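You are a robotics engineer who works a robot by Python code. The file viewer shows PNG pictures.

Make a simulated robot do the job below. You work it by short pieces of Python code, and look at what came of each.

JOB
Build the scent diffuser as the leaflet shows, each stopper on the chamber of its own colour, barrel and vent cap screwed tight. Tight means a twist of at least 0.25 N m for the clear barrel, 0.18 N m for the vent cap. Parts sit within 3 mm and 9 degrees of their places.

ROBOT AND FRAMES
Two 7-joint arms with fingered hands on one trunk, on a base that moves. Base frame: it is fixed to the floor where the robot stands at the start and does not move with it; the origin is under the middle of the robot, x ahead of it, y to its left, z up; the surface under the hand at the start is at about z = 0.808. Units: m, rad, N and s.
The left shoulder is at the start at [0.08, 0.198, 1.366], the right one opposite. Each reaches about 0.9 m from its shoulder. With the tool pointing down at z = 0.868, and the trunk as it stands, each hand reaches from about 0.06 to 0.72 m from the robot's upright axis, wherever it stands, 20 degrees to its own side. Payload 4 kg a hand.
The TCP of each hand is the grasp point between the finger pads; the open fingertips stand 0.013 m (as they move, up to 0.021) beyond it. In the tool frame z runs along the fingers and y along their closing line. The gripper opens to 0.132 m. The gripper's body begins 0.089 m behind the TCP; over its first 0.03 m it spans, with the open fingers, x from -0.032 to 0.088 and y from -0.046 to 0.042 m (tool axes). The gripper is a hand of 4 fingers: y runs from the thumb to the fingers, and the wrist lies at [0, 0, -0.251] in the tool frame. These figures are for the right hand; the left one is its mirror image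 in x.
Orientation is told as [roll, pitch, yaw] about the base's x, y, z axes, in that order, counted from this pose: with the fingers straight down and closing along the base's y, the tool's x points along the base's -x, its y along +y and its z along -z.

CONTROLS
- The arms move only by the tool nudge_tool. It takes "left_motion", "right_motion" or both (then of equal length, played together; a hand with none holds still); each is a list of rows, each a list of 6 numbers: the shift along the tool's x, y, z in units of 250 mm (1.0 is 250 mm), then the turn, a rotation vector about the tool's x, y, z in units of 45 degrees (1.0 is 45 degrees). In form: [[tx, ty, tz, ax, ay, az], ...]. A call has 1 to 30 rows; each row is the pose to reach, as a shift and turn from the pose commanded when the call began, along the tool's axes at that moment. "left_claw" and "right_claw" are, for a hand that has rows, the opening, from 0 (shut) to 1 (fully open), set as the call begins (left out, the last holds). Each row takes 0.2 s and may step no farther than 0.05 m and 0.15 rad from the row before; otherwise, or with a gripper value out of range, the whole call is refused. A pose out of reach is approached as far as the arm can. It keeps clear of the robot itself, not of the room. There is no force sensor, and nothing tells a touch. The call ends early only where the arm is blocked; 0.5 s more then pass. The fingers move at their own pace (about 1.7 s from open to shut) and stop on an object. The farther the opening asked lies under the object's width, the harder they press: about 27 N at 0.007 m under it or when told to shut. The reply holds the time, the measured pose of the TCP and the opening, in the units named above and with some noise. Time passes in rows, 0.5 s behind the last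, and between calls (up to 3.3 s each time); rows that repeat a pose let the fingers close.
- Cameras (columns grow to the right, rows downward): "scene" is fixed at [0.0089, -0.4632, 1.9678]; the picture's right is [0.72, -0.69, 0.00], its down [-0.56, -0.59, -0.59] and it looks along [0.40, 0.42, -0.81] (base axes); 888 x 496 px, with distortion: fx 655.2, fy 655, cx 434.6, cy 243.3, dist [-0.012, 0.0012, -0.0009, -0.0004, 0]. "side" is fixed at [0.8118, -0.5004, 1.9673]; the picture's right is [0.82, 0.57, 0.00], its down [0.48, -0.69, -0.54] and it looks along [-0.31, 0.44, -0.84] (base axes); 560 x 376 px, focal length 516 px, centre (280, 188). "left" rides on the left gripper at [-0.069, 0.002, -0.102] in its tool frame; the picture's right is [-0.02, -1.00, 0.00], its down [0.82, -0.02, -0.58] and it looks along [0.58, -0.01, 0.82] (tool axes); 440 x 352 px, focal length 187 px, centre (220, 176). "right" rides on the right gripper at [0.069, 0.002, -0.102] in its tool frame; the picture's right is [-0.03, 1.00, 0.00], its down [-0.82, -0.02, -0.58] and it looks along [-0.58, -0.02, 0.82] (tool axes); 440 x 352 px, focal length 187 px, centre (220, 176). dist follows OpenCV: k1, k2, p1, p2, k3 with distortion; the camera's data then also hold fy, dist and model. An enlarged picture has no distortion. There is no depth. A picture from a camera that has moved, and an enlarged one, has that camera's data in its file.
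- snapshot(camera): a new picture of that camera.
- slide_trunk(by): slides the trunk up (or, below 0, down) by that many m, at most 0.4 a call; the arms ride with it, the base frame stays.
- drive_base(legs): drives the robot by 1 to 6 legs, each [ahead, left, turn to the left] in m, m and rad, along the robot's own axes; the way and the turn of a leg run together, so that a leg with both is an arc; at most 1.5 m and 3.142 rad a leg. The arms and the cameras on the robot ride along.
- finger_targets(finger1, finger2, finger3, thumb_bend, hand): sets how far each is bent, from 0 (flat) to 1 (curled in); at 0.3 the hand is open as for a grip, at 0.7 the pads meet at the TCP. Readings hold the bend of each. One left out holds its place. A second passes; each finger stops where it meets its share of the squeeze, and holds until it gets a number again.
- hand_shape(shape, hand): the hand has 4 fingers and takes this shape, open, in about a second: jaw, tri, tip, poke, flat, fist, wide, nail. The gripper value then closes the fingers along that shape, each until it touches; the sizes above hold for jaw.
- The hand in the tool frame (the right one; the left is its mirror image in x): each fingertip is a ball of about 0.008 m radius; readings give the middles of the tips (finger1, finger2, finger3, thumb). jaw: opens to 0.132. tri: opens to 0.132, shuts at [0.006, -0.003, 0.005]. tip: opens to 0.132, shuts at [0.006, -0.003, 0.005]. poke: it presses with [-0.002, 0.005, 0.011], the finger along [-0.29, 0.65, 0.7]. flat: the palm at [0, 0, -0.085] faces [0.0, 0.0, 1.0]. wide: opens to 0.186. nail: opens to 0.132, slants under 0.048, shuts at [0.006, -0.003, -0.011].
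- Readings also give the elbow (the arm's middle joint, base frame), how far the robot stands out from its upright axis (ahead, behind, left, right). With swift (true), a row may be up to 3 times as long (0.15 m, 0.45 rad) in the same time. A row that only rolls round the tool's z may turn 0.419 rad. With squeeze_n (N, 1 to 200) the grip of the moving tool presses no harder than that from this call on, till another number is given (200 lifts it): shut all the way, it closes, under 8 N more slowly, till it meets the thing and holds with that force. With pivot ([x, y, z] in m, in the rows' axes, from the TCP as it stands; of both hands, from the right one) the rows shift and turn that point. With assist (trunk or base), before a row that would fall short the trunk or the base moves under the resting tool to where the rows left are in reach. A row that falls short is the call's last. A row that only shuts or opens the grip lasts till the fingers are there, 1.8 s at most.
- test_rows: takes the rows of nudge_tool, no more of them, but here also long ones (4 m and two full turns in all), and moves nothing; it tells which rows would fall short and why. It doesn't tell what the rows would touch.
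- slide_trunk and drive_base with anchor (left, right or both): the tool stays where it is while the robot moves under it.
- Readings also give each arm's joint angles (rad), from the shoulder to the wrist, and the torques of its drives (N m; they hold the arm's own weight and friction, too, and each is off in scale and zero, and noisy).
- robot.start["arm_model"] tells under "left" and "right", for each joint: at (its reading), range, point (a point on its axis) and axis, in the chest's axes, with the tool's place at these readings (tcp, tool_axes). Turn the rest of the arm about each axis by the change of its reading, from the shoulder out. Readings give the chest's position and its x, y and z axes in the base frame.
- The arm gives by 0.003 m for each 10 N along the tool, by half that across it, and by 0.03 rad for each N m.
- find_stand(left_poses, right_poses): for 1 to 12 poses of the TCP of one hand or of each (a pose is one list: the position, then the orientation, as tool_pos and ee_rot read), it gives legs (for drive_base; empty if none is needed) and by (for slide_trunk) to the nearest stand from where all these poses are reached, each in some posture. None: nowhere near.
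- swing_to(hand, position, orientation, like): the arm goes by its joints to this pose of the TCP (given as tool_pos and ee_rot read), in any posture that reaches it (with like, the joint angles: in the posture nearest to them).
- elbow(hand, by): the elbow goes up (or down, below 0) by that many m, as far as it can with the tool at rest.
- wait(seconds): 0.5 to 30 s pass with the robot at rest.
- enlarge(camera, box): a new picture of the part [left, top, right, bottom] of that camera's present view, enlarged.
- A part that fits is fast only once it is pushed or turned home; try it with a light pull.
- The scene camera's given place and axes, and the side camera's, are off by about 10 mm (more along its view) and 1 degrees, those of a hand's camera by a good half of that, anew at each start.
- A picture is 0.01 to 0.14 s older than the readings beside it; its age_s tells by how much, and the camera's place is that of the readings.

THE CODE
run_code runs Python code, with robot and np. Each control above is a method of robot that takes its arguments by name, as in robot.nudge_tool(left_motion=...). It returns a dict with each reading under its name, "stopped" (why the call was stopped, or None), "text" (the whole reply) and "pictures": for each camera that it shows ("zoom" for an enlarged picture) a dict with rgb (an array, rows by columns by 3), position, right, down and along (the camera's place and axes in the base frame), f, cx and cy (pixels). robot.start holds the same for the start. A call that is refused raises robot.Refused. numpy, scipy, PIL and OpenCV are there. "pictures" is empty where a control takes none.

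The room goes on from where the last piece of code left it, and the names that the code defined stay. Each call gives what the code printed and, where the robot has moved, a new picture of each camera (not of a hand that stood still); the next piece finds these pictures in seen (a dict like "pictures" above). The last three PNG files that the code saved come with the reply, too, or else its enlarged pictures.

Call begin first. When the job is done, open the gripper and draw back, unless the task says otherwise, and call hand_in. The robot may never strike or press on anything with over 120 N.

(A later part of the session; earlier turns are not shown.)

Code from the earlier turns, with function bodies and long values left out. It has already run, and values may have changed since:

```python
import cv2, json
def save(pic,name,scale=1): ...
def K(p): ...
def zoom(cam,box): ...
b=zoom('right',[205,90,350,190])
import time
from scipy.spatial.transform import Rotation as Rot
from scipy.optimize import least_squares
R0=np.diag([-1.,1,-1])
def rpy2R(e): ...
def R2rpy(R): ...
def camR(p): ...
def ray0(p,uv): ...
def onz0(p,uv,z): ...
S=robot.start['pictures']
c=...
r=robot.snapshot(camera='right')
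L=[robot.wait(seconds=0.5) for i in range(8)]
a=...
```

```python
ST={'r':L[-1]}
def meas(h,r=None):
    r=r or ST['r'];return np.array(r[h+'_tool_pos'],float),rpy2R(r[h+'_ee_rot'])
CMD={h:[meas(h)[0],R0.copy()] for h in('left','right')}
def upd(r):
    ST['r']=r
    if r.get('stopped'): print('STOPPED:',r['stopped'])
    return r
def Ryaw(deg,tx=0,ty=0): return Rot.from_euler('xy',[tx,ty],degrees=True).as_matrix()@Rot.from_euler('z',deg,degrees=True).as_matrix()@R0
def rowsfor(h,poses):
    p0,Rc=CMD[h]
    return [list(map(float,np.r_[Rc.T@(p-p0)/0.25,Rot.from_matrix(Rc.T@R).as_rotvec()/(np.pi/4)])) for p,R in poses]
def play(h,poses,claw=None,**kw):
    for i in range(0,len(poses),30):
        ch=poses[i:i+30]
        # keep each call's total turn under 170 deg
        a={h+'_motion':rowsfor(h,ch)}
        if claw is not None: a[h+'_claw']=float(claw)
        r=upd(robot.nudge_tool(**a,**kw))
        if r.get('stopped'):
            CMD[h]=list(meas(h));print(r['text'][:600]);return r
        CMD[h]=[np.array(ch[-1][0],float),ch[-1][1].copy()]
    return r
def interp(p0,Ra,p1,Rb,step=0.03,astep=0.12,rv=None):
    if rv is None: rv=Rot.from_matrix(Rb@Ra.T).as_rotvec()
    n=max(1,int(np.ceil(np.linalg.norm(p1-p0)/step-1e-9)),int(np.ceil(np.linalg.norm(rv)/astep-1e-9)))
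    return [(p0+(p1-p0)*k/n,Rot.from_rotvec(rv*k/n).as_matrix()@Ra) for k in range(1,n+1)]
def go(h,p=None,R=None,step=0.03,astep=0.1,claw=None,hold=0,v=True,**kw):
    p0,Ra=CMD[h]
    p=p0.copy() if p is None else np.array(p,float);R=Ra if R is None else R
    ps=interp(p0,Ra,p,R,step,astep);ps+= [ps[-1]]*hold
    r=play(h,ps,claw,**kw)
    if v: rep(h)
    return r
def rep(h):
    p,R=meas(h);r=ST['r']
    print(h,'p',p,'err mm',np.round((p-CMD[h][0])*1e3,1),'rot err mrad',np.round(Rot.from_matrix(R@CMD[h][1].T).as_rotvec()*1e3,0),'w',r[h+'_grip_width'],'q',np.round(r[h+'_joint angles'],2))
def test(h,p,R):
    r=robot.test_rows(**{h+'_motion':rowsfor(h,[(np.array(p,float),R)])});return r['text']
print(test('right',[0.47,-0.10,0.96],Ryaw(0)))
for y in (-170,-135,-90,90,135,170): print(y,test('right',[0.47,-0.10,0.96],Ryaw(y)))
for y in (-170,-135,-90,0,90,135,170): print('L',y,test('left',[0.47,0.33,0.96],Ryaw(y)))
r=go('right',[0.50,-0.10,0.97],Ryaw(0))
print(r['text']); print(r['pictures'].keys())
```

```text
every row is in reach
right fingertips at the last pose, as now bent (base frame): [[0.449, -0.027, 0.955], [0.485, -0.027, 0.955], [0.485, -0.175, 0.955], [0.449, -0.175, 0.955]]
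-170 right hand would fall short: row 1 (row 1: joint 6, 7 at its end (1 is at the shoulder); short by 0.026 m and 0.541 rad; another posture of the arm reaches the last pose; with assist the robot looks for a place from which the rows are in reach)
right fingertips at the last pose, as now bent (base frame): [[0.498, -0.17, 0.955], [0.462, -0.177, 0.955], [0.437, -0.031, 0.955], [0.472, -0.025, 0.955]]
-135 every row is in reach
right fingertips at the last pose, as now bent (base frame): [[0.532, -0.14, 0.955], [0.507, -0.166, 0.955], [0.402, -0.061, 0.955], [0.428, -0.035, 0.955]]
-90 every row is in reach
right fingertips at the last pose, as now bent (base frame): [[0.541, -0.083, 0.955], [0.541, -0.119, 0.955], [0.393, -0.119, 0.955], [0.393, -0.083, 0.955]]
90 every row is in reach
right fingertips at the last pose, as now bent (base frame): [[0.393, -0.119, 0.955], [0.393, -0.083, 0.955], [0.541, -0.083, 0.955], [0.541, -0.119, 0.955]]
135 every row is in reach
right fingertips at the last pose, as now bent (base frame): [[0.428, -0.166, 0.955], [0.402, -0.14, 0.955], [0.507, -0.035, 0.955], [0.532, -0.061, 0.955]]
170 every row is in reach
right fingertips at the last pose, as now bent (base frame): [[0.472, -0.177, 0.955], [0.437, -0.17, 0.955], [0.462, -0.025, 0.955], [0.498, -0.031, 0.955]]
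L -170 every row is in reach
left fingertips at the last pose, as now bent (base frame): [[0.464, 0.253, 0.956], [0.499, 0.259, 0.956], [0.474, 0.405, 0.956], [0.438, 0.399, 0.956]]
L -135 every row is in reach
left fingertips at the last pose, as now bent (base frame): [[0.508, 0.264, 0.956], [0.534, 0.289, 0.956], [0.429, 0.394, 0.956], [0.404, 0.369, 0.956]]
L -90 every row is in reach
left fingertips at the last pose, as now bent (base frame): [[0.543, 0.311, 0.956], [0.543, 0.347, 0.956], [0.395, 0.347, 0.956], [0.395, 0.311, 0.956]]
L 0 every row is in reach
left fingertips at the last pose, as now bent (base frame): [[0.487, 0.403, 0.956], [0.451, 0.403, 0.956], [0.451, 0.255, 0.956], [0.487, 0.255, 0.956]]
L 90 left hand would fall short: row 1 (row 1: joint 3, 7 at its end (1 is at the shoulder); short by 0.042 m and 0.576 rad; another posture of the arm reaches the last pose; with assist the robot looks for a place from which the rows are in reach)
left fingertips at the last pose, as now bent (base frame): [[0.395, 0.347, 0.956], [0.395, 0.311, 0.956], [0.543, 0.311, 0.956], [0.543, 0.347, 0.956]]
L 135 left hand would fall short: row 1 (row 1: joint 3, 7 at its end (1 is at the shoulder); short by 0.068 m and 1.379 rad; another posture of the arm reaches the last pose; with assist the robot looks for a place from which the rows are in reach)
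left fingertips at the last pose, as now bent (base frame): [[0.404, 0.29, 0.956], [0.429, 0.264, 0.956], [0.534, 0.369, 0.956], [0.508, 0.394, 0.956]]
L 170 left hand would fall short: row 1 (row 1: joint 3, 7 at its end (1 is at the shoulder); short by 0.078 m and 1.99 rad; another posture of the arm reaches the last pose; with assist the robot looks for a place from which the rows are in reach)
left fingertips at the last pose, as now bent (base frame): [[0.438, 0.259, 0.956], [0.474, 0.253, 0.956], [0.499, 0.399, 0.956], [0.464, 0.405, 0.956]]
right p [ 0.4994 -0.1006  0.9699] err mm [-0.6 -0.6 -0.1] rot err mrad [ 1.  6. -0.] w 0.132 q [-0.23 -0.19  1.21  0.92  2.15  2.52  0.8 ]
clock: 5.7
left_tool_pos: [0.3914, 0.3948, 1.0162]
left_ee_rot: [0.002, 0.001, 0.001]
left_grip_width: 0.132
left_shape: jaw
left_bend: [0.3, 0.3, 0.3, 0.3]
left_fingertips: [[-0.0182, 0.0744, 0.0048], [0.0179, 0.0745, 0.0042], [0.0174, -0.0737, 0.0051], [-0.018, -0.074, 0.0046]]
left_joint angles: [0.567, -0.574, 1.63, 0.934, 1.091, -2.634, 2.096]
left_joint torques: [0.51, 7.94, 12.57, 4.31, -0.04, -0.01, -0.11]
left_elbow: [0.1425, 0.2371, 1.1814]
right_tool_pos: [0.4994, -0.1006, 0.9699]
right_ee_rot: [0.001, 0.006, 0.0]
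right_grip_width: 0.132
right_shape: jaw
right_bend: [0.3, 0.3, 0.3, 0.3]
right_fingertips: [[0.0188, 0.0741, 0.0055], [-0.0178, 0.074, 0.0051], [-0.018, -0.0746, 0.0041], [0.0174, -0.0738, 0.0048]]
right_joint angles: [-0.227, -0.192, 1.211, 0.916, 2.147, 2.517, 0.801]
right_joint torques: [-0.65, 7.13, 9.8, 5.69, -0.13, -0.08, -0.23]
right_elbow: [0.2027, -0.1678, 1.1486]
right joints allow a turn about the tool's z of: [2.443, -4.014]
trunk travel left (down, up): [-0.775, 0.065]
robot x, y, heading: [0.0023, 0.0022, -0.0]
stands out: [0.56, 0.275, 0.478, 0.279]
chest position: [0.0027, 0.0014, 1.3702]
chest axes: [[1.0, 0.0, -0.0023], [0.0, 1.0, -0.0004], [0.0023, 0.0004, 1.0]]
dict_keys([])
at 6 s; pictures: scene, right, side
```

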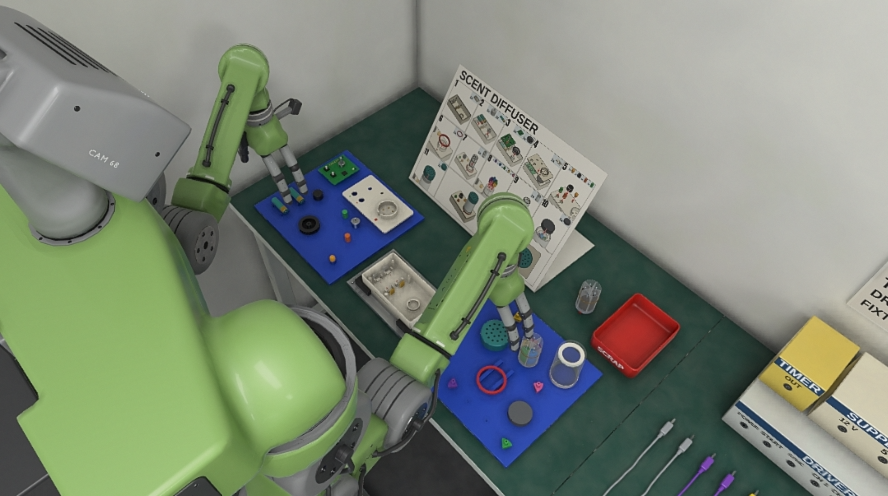

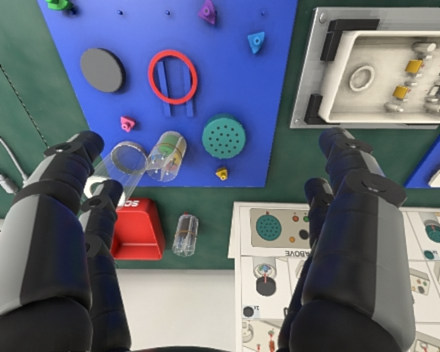

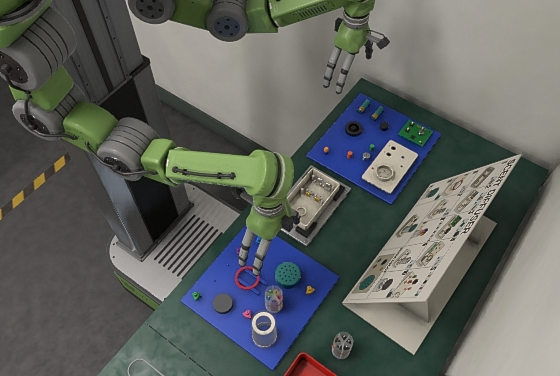

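```python
SIZE={'scene':(888,496),'side':(560,376),'left':(440,352),'right':(440,352)}
DEL={c:np.zeros(6) for c in SIZE}   # true camera = given * (rotvec, shift) in camera axes
def pose_of(p,d=None):
    d=DEL[p['cam']] if d is None else d
    R=camR(p);return np.array(p['position'])+R@d[3:6],R@Rot.from_rotvec(d[:3]).as_matrix()
def proj(p,X,d=None):
    o,R=pose_of(p,d);x=(np.asarray(X,float)-o)@R
    return np.stack([p['f']*x[...,0]/x[...,2]+p['cx'],p['f']*x[...,1]/x[...,2]+p['cy']],-1)
def ray(p,uv,d=None):
    o,R=pose_of(p,d);v=R@np.array([(uv[0]-p['cx'])/p['f'],(uv[1]-p['cy'])/p['f'],1]);return o,v/np.linalg.norm(v)
def onz(p,uv,z):
    o,d=ray(p,uv);return o+d*(z-o[2])/d[2]
def tri(obs):
    A=np.zeros((3,3));b=np.zeros(3);rs=[ray(p,uv) for p,uv in obs]
    for o,d in rs: M=np.eye(3)-np.outer(d,d);A+=M;b+=M@o
    X=np.linalg.solve(A,b)
    return X,np.array([np.linalg.norm(np.cross(X-o,d)) for o,d in rs])*1e3
def tag(p,cam):
    p=dict(p);p['cam']=cam;p['st']={k:v for k,v in ST['r'].items() if k not in('text','pictures')};return p
def snap(cam): return tag(robot.snapshot(camera=cam)['pictures'][cam],cam)
def zoom(cam,box): return tag(robot.enlarge(camera=cam,box=[int(round(b)) for b in box])['pictures']['zoom'],cam)
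FIX={c:tag(S[c],c) for c in('scene','side')}
def look(cam,X,mag=6,base=None):
    b=base or (FIX[cam] if cam in FIX else snap(cam))
    u,v=proj(b,X);W,H=SIZE[cam];w,h=W/mag,H/mag
    x=np.clip(u-w/2,0,W-w);y=np.clip(v-h/2,0,H-h)
    return zoom(cam,[x,y,x+w,y+h])
def mont(ps,name,cols=2,scale=1):
    ims=[np.asarray(p['rgb'] if isinstance(p,dict) else p).astype(np.uint8) for p in ps]
    h=max(i.shape[0] for i in ims);w=max(i.shape[1] for i in ims);rows=-(-len(ims)//cols)
    M=np.zeros((rows*h,cols*w,3),np.uint8)
    for k,i in enumerate(ims): M[k//cols*h:k//cols*h+i.shape[0],k%cols*w:k%cols*w+i.shape[1]]=i
    save(M,name,scale)
b=snap('right');cap=onz(b,(224,140),0.835);print(cap)
def mount(p):
    t,R=meas(p['cam'],p['st']);return R.T@(p['position']-t),Rot.from_matrix(R.T@camR(p)).as_rotvec()
print(mount(b))
CALR=[]
poses=[([0.50,-0.10,0.97],0,0,0),([0.50,-0.07,0.93],0,0,0),([0.54,-0.05,0.94],0,0,0),([0.53,-0.11,0.96],-45,0,0),([0.52,-0.07,0.94],-90,0,0),([0.53,-0.02,0.97],-90,0,0),([0.50,-0.04,0.96],-135,0,0),([0.47,-0.08,1.0],-60,0,0),([0.47,-0.09,0.96],0,0,-15),([0.51,-0.09,0.96],45,0,0),([0.52,-0.09,0.96],90,0,0),([0.50,-0.14,1.0],90,0,0)]
for p,y,tx,ty in poses:
    r=go('right',p,Ryaw(y,tx,ty),hold=1)
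    if r['stopped']:break
    b=snap('right');z=look('right',cap,4,b);CALR.append((b,z));print(mount(z))
mont([z for b,z in CALR],'a.png',4)
```

```text
[ 0.5346 -0.0961  0.835 ]
(array([ 0.0712,  0.0015, -0.1019]), array([-0.4778, -0.4899,  1.5389]))
right p [ 0.4975 -0.1005  0.9717] err mm [-2.5 -0.5  1.7] rot err mrad [-1.  3.  0.] w 0.132 q [-0.23 -0.2   1.21  0.92  2.14  2.52  0.8 ]
(array([ 0.0707,  0.0022, -0.1018]), array([-0.4769, -0.4939,  1.5403]))
right p [ 0.4959 -0.0704  0.9306] err mm [-4.1 -0.4  0.6] rot err mrad [-1.  3.  0.] w 0.132 q [-0.3  -0.13  1.03  0.97  2.24  2.38  0.97]
(array([ 0.0689,  0.0004, -0.102 ]), array([-0.4781, -0.4913,  1.5406]))
right p [ 0.5359 -0.0513  0.9405] err mm [-4.1 -1.3  0.5] rot err mrad [-1.  3.  0.] w 0.132 q [-0.31  0.08  0.92  0.85  2.27  2.35  1.01]
(array([ 0.0682,  0.003 , -0.1002]), array([-0.4774, -0.4908,  1.5412]))
right p [ 0.527  -0.1106  0.9609] err mm [-3.  -0.6  0.9] rot err mrad [ 6. -1.  1.] w 0.132 q [-0.19 -0.    0.95  1.01  2.13  2.55  1.52]
(array([ 0.0692,  0.0014, -0.1008]), array([-0.4773, -0.4926,  1.5407]))
right p [ 0.5163 -0.0702  0.9405] err mm [-3.7 -0.2  0.5] rot err mrad [-2.  4. -1.] w 0.132 q [-0.28  0.08  0.71  1.16  2.11  2.56  2.4 ]
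(array([ 0.0687,  0.0003, -0.1008]), array([-0.4796, -0.4902,  1.5384]))
right p [ 0.528 -0.02   0.971] err mm [-2.  0.  1.] rot err mrad [-5.  3.  3.] w 0.132 q [-0.38  0.18  0.72  1.08  2.05  2.63  2.43]
(array([ 0.0684,  0.001 , -0.101 ]), array([-0.4741, -0.49  ,  1.5402]))
right p [ 0.496  -0.0398  0.9601] err mm [-4.   0.2  0.1] rot err mrad [1. 1. 0.] w 0.132 q [-0.36  0.11  0.6   1.34  1.88  2.82  3.03]
(array([ 0.068 ,  0.0035, -0.1013]), array([-0.4785, -0.4883,  1.5402]))
right p [ 0.4661 -0.0809  1.0015] err mm [-3.9 -0.9  1.5] rot err mrad [ 3. -3.  4.] w 0.132 q [-0.29 -0.28  1.2   1.08  2.02  2.67  1.78]
(array([ 0.0688,  0.0026, -0.1002]), array([-0.4767, -0.4933,  1.5395]))
right p [ 0.4663 -0.0903  0.9598] err mm [-3.7 -0.3 -0.2] rot err mrad [-2.  1.  0.] w 0.132 q [-0.32 -0.5   1.07  1.38  2.33  2.12  1.14]
(array([ 0.0686, -0.0003, -0.1011]), array([-0.4742, -0.4888,  1.5405]))
right p [ 0.5062 -0.0909  0.9614] err mm [-3.8 -0.9  1.4] rot err mrad [-4.  2.  2.] w 0.132 q [-0.25 -0.16  1.18  0.82  2.28  2.33  0.17]
(array([ 0.0689,  0.0009, -0.1013]), array([-0.48  , -0.4909,  1.5404]))
right p [ 0.5159 -0.0905  0.96  ] err mm [-4.1 -0.5  0. ] rot err mrad [ 4.  1. -3.] w 0.132 q [-0.24 -0.14  1.24  0.69  2.34  2.24 -0.56]
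(array([ 0.0702,  0.0009, -0.1022]), array([-0.4782, -0.4886,  1.5427]))
right p [ 0.4977 -0.1399  1.0016] err mm [-2.3  0.1  1.6] rot err mrad [ 5.  1. -2.] w 0.132 q [-0.13 -0.31  1.46  0.72  2.24  2.39 -0.76]
(array([ 0.0694,  0.0013, -0.1003]), array([-0.4763, -0.4904,  1.5407]))
at 27 s; pictures: scene, right, side, a.png
```

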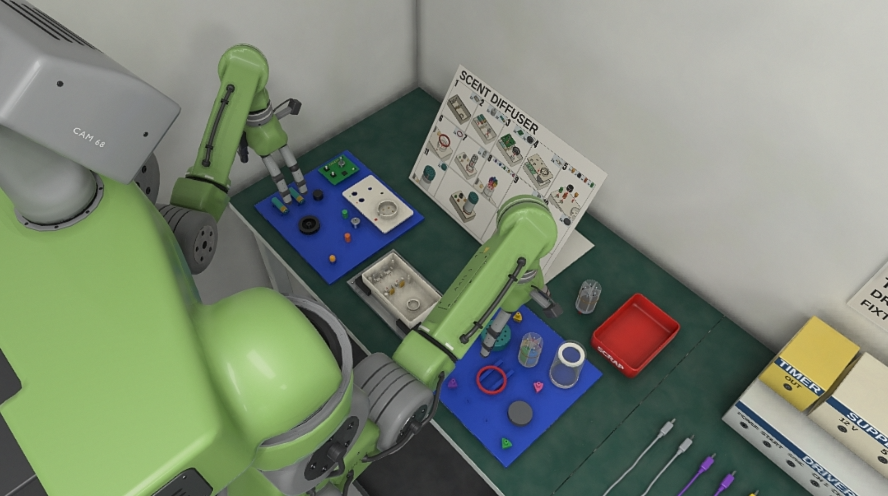

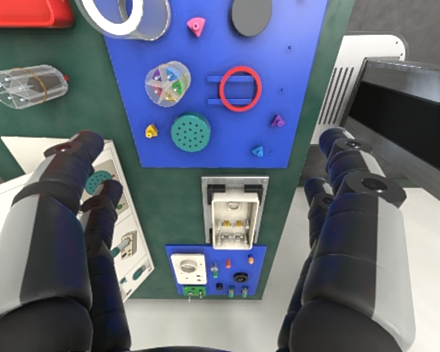

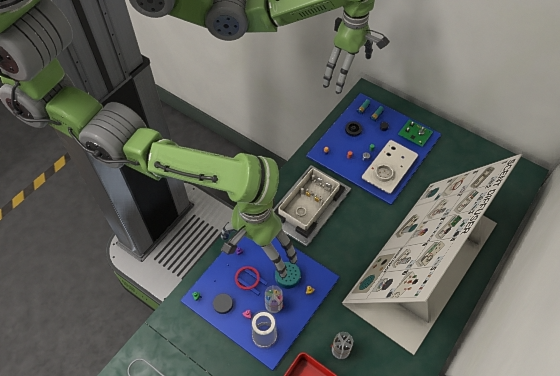

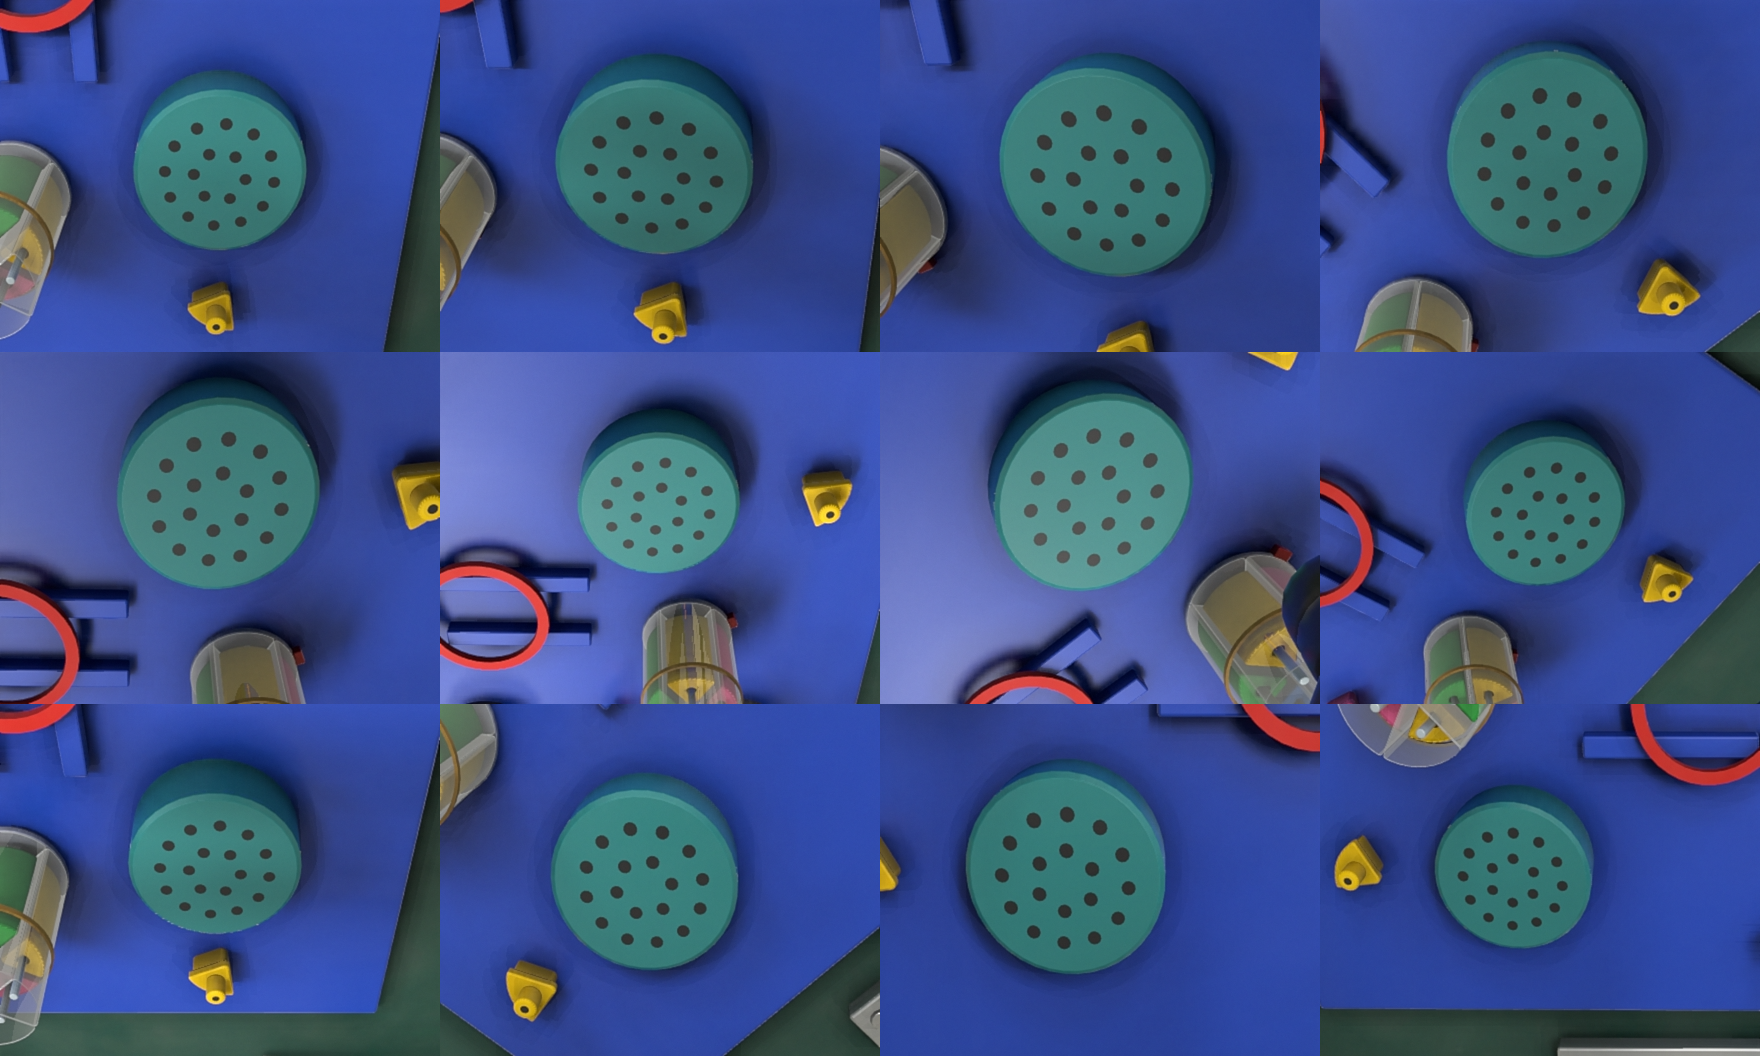

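```python
from scipy import ndimage as ndi
def capdots(z):
    a=z['rgb'].astype(float)
    teal=(a[...,1]-a[...,0]>30)&(a[...,1]>a[...,2]-10)
    lab,n=ndi.label(teal);k=np.argmax(ndi.sum(teal,lab,range(1,n+1)))+1
    m=lab==k;holes=ndi.binary_fill_holes(m)&~m
    lab,n=ndi.label(holes);out=[]
    for i in range(1,n+1):
        mm=lab==i
        if mm.sum()<20:continue
        d=ndi.binary_dilation(mm,iterations=2);ring=ndi.binary_dilation(d,iterations=2)&~d
        g=a[...,1];w=np.clip((np.median(g[ring])-g)/(np.median(g[ring])-np.median(g[mm])),0,1)*d
        w[w<0.15]=0
        cy,cx=ndi.center_of_mass(w);out.append((cx+.5,cy+.5))
    return np.array(out)
D=[capdots(z) for b,z in CALR];print([len(d) for d in D])
def match(zs,Ds,ref,zz):
    out=[]
    for z,d in zip(zs,Ds):
        P=np.array([onz(z,uv,zz) for uv in d]);P=P-P.mean(0)+ref.mean(0)
        out.append(d[[np.argmin(np.linalg.norm(P-q,axis=1)) for q in ref]])
    return out
zs=[z for b,z in CALR]
ref=np.array([onz(zs[0],uv,0.835) for uv in D[0]])
DM=match(zs,D,ref,0.835)
def res(x):
    X=x[6:].reshape(-1,3)
    return np.concatenate([(proj(z,X,x[:6])-d).ravel() for z,d in zip(zs,DM)])
s=least_squares(res,np.r_[np.zeros(6),ref.ravel()],x_scale=1e-3)
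print(s.x[:6]*1e3,np.sqrt(np.mean(s.fun**2)));X=s.x[6:].reshape(-1,3);print(X.mean(0),X[:,2].std(),np.linalg.norm(X-X.mean(0),axis=1))
print(s.fun.reshape(len(zs),-1,2).mean(1),s.fun.reshape(len(zs),-1,2).std(1).mean())
ms=[mount(z) for z in zs];mt=np.mean([m[0] for m in ms],0);mr=Rot.from_rotvec(np.mean([m[1] for m in ms],0)).as_matrix();print(mt)
for z,(p,y,tx,ty) in zip(zs,poses):
    Rt=camR(z)@mr.T;t=z['position']-Rt@np.array([0.069,0.002,-0.102])
    print(np.round((t-p)*1e3,1),np.round(Rot.from_matrix(Rt@Ryaw(y,tx,ty).T).as_rotvec()*1e3,1),z['st']['chest position'],z['st']['robot x, y, heading'],z['age_s'])
```

```text
[18, 18, 18, 18, 18, 18, 18, 18, 18, 18, 18, 18]
[ -8.6535   2.343  -17.4731   5.4314  -4.1513   7.8229] 2.1690952773230294
[ 0.5398 -0.0919  0.8251] 5.4414267508844955e-05 [0.019  0.0189 0.019  0.0189 0.009  0.019  0.009  0.019  0.009  0.009  0.019  0.009  0.019  0.009  0.0189 0.019  0.0189 0.019 ]
[[-1.2073  0.8181]
 [ 2.024   0.4713]
 [-5.7946 -2.5288]
 [ 0.6462  2.2363]
 [ 3.8341  1.1779]
 [-0.5883 -1.5407]
 [-3.7468 -1.7689]
 [-0.6189  1.2942]
 [ 4.1516 -0.0347]
 [ 0.0072  0.3007]
 [ 0.9712  0.9393]
 [ 0.9593 -1.4462]] 0.16775981709104393
[ 0.069   0.0014 -0.1011]
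[-4.  -0.6  1.6] [-3.1  1.2 -0.8] [0.0023, -0.0, 1.3699] [0.0023, 0.0022, -0.0] 0.095
[-3.9 -2.   0.7] [-0.7  2.1 -0.2] [0.0021, -0.0001, 1.3699] [0.0023, 0.0022, -0.0] 0.093
[-3.3 -0.3 -1.3] [-0.8  3.  -0.7] [0.002, -0.0, 1.3699] [0.0023, 0.0022, -0.0] 0.091
[-3.6 -1.  -0.2] [ 4.2 -1.6  0.6] [0.0023, -0.0002, 1.3699] [0.0023, 0.0022, -0.0] 0.088
[-5.1 -0.6 -0.6] [-3.3  2.9  1. ] [0.0023, 0.0011, 1.3727] [0.0023, 0.0022, -0.0] 0.068
[-3.2 -0.4 -0.1] [-2.5  4.6  2.9] [0.0026, 0.0012, 1.3727] [0.0023, 0.0022, -0.0] 0.067
[-3.4 -1.8 -0.7] [-0.2 -1.2  1.3] [0.0023, 0.001, 1.3727] [0.0023, 0.0022, -0.0] 0.063
[-3.4 -0.9 -0.2] [ 0.7 -1.8  4.3] [0.0028, -0.0008, 1.3912] [0.0023, 0.0022, -0.0] 0.092
[-3.4 -2.7 -1.2] [-2.8  4.   0.5] [0.0024, -0.0009, 1.3912] [0.0023, 0.0022, -0.0] 0.088
[-3.  -1.3  0.8] [-1.1  2.   1.8] [0.0031, -0.0006, 1.3912] [0.0023, 0.0022, -0.0] 0.084
[-3.2 -1.8  0.1] [ 3.1  3.5 -4.2] [0.0032, -0.0007, 1.3912] [0.0023, 0.0022, -0.0] 0.08
[-1.5 -0.4 -0.1] [ 4.1  0.7 -2. ] [0.0032, -0.0009, 1.3912] [0.0023, 0.0022, -0.0] 0.095
at 27 s; pictures: none, as the robot has not moved
```

```python
DEL['right']=s.x[:6].copy()
print([ (b['position']-z['position']) for b,z in CALR[:3]])
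# re-sync commanded pose estimate
CMD['right'][0]=CMD['right'][0]+np.array([-0.0034,-0.0009,0.0002])
def mosaic(cam,m=3,box=None):
    W,H=SIZE[cam]; x0,y0,x1,y1=box or (0,0,W,H)
    b=snap(cam) if cam not in FIX else FIX[cam]
    out={k:v for k,v in b.items() if k not in('dist','fy','model')}
    out['f']=b['f']*m;out['cx']=(b['cx']-x0)*m;out['cy']=(b['cy']-y0)*m
    OW,OH=int((x1-x0)*m),int((y1-y0)*m)
    w,h=int(np.ceil(W/m)),int(np.ceil(H/m))
    nx=max(1,int(np.ceil((x1-x0-2)/(w-2)-1e-6)));ny=max(1,int(np.ceil((y1-y0-2)/(h-2)-1e-6)))
    acc=np.zeros((OH,OW,3),np.float32);wt=np.zeros((OH,OW,1),np.float32)
    T=np.array([[1,0,.5],[0,1,.5],[0,0,1]])
    for y in np.linspace(y0,max(y0,y1-h),ny):
        for x in np.linspace(x0,max(x0,x1-w),nx):
            xx=min(x,W-w);yy=min(y,H-h)
            t=zoom(cam,[xx,yy,xx+w,yy+h])
            M=np.linalg.inv(T)@K(out)@np.linalg.inv(K(t))@T
            im=cv2.warpPerspective(t['rgb'].astype(np.float32),M,(OW,OH),flags=cv2.INTER_CUBIC,borderMode=cv2.BORDER_REPLICATE)
            mm=np.zeros(t['rgb'].shape[:2],np.float32);mm[1:-1,1:-1]=1
            mm=cv2.warpPerspective(cv2.distanceTransform(mm.astype(np.uint8),cv2.DIST_L1,3)+1e-3,M,(OW,OH))[...,None]
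            acc+=im*mm;wt+=mm
    out['rgb']=np.clip(acc/np.maximum(wt,1e-6),0,255).astype(np.uint8);out['st']=t['st']
    return out
go('right',[0.46,-0.08,0.99],Ryaw(0))
r=upd(robot.hand_shape(shape='tip',hand='right'));print(r['right_fingertips'],r['right_bend'],r['right_grip_width'])
go('right',claw=0.15,hold=8);r=ST['r'];print(r['right_fingertips'],r['right_bend'],r['right_grip_width'])
t0=time.time();m=mosaic('right',2.5);print(time.time()-t0);save(m,'a.png')
X=CMD['right'][0]+[0,0,0.06]
mont([look('scene',X,3),look('side',X,3)],'b.png',2)
```

```text
[array([0., 0., 0.]), array([0., 0., 0.]), array([0., 0., 0.])]
right p [ 0.4605 -0.0796  0.9902] err mm [0.5 0.4 0.2] rot err mrad [-4. -2. -7.] w 0.132 q [-0.3  -0.29  1.16  1.13  2.03  2.65  0.77]
[[0.0188, 0.0741, 0.0055], [-0.0178, 0.074, 0.0051], [-0.018, -0.0746, 0.0041], [0.0174, -0.0738, 0.0048]] [0.3, 0.3, 0.3, 0.3] 0.132
right p [ 0.4607 -0.0799  0.99  ] err mm [0.7 0.1 0. ] rot err mrad [-4. -2. -1.] w 0.0184 q [-0.3  -0.29  1.16  1.13  2.03  2.65  0.77]
[[0.0177, 0.0186, 0.0053], [-0.0177, 0.0175, 0.0045], [-0.0179, -0.0171, 0.0052], [0.0189, -0.0184, 0.0051]] [0.64, 0.64, 0.64, 0.65] 0.0184
5.395591497421265
at 36 s; pictures: scene, right, side, a.png, b.png
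```

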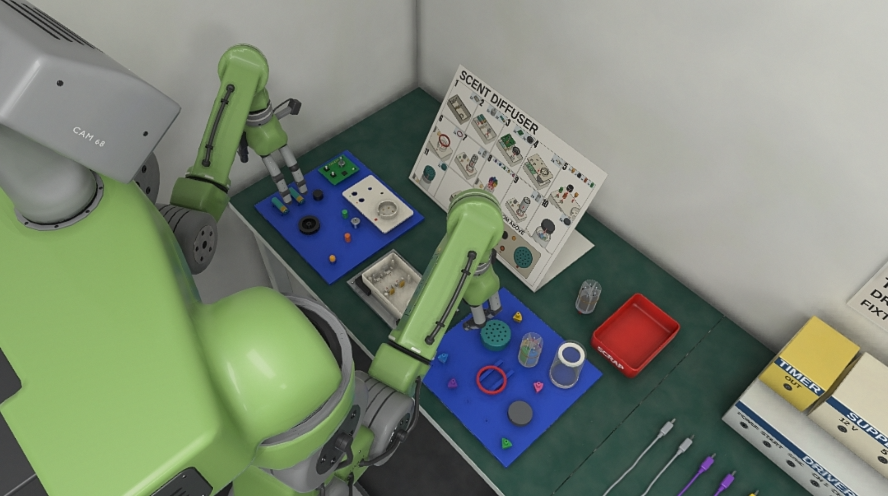

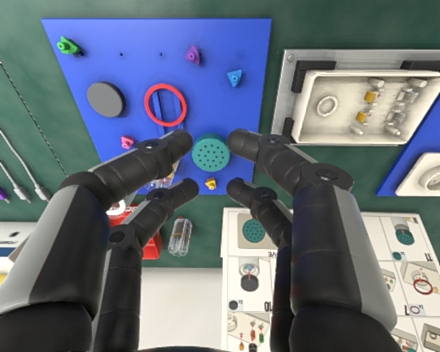

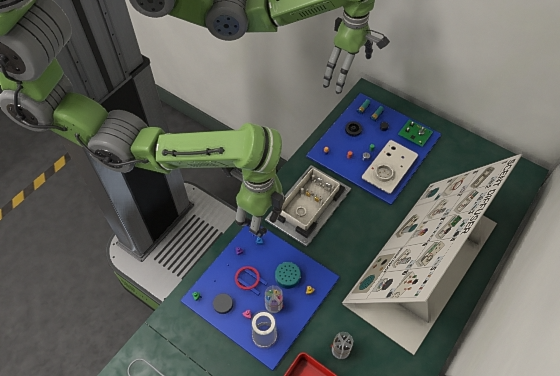

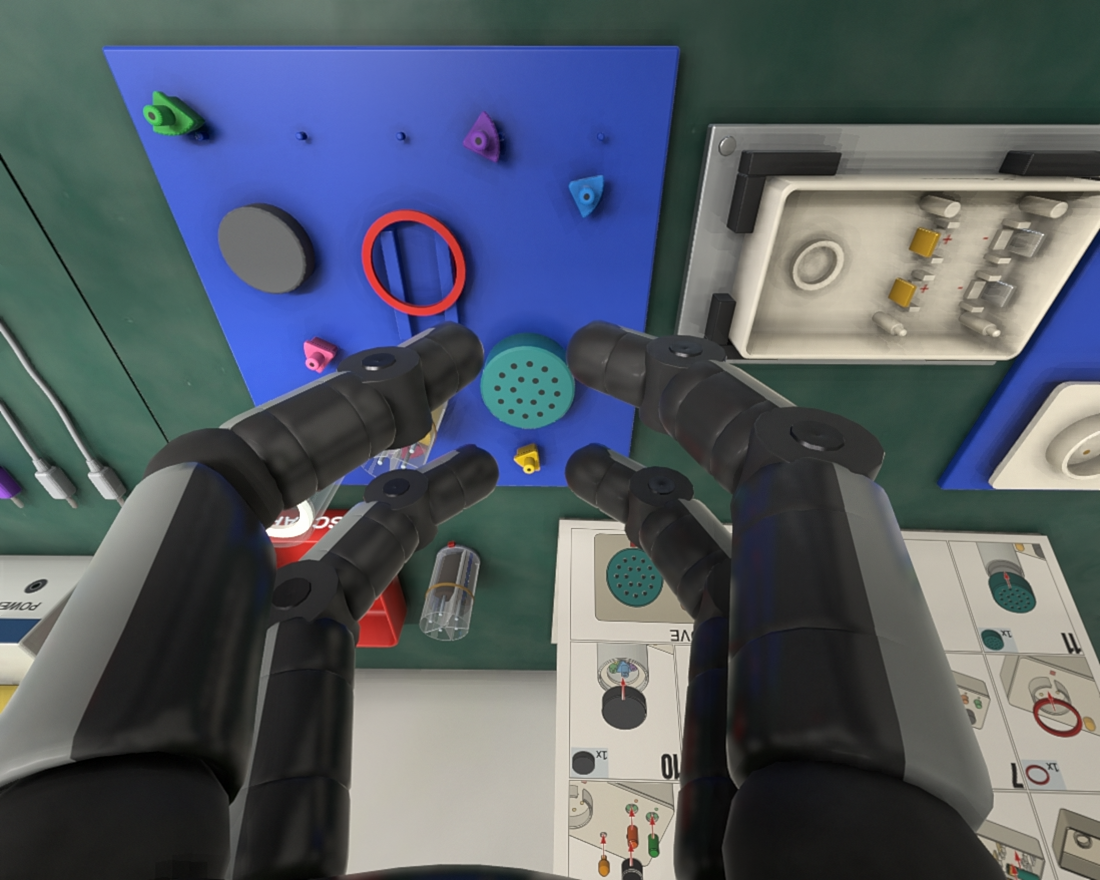

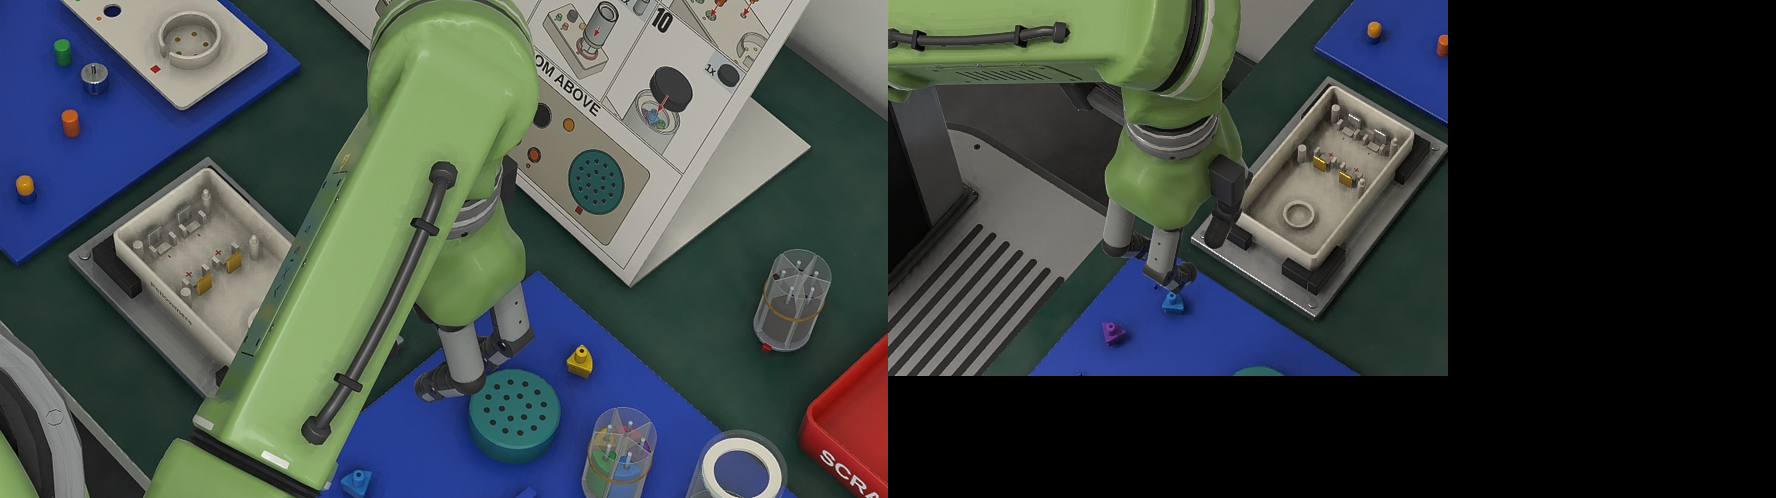

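```python
VIEWS=[]
def view(h,m=2.5,box=None):
    v=mosaic(h,m,box);v['cmd']=[CMD[h][0].copy(),CMD[h][1].copy()];VIEWS.append(v);return v
upd(robot.hand_shape(shape='jaw',hand='right'))
poses=[([0.46,-0.15,0.97],0,0,0),([0.44,0.05,0.95],0,0,0),([0.47,0.11,0.92],0,0,0),([0.44,0.11,0.93],0,0,-20),([0.47,0.10,0.93],-90,0,0),([0.47,0.03,0.97],-90,0,0),([0.47,0.08,0.93],-90,-20,0),([0.46,0.10,0.93],45,0,0),([0.47,0.13,0.93],90,0,0),([0.47,0.06,0.94],90,20,0),([0.46,-0.10,0.98],90,0,0),([0.47,-0.2,0.98],-90,0,0)]
for i,(p,y,tx,ty) in enumerate(poses):
    if i==11: go('right',[0.46,-0.15,0.99],Ryaw(0))
    t=test('right',p,Ryaw(y,tx,ty))
    if not t.startswith('every'): print(i,t);continue
    r=go('right',p,Ryaw(y,tx,ty),hold=2)
    if r['stopped']:break
    view('right',2.5,(0,0,440,280))
mont([cv2.resize(v['rgb'],(550,350),interpolation=cv2.INTER_AREA) for v in VIEWS],'a.png',3)
save(VIEWS[2],'b.png')
```

```text
right p [ 0.4606 -0.1491  0.9692] err mm [ 0.6  0.9 -0.8] rot err mrad [-2.  0. -1.] w 0.1317 q [-0.13 -0.35  1.12  1.19  2.1   2.57  0.65]
right p [0.4389 0.0512 0.9498] err mm [-1.1  1.2 -0.2] rot err mrad [-2.  0. -1.] w 0.1317 q [-0.6  -0.03  0.8   1.16  2.15  2.51  1.18]
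right p [0.4698 0.1107 0.9203] err mm [-0.2  0.7  0.3] rot err mrad [-2.  0. -1.] w 0.1317 q [-0.67  0.27  0.52  1.    2.32  2.26  1.42]
right p [0.4401 0.1106 0.9298] err mm [ 0.1  0.6 -0.2] rot err mrad [ 5.  0. -0.] w 0.1317 q [-0.84 -0.04  0.58  1.38  2.19  2.06  1.66]
right p [0.4706 0.1002 0.9296] err mm [ 0.6  0.2 -0.4] rot err mrad [-1.  4. -1.] w 0.1317 q [-0.65  0.32  0.36  1.19  2.23  2.4   2.88]
right p [0.4708 0.0311 0.9709] err mm [0.8 1.1 0.9] rot err mrad [-0.  2.  1.] w 0.1317 q [-0.53  0.11  0.64  1.27  2.    2.7   2.53]
right p [0.4703 0.0793 0.9307] err mm [ 0.3 -0.7  0.7] rot err mrad [ 0.  4. -6.] w 0.1317 q [-0.75  0.48  0.35  0.9   1.83  2.56  2.79]
right p [0.4601 0.1018 0.9289] err mm [ 0.1  1.8 -1.1] rot err mrad [-2. -2.  5.] w 0.1317 q [-0.67  0.16  0.7   0.97  2.3   2.29  0.61]
right p [0.4697 0.1317 0.93  ] err mm [-0.3  1.7  0. ] rot err mrad [-5.  0. -2.] w 0.1317 q [-0.7   0.26  0.7   0.8   2.37  2.19 -0.07]
right p [0.4706 0.0598 0.9407] err mm [ 0.6 -0.2  0.7] rot err mrad [-1. -1. -2.] w 0.1317 q [-0.42 -0.09  0.8   1.16  2.73  2.13 -0.25]
right p [ 0.4609 -0.0989  0.9801] err mm [0.9 1.1 0.1] rot err mrad [3. 3. 2.] w 0.1317 q [-0.25 -0.35  1.22  1.07  2.13  2.55 -0.77]
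right p [ 0.4591 -0.1509  0.9914] err mm [-0.9 -0.9  1.4] rot err mrad [-5.  1. -1.] w 0.1317 q [-0.13 -0.27  1.01  1.32  1.84  2.87  0.39]
right p [ 0.4706 -0.1992  0.9798] err mm [ 0.6  0.8 -0.2] rot err mrad [-1.  3.  2.] w 0.1317 q [ 0.   -0.19  0.88  1.37  1.83  2.88  1.82]
at 67 s; pictures: scene, right, side, a.png, b.png
```

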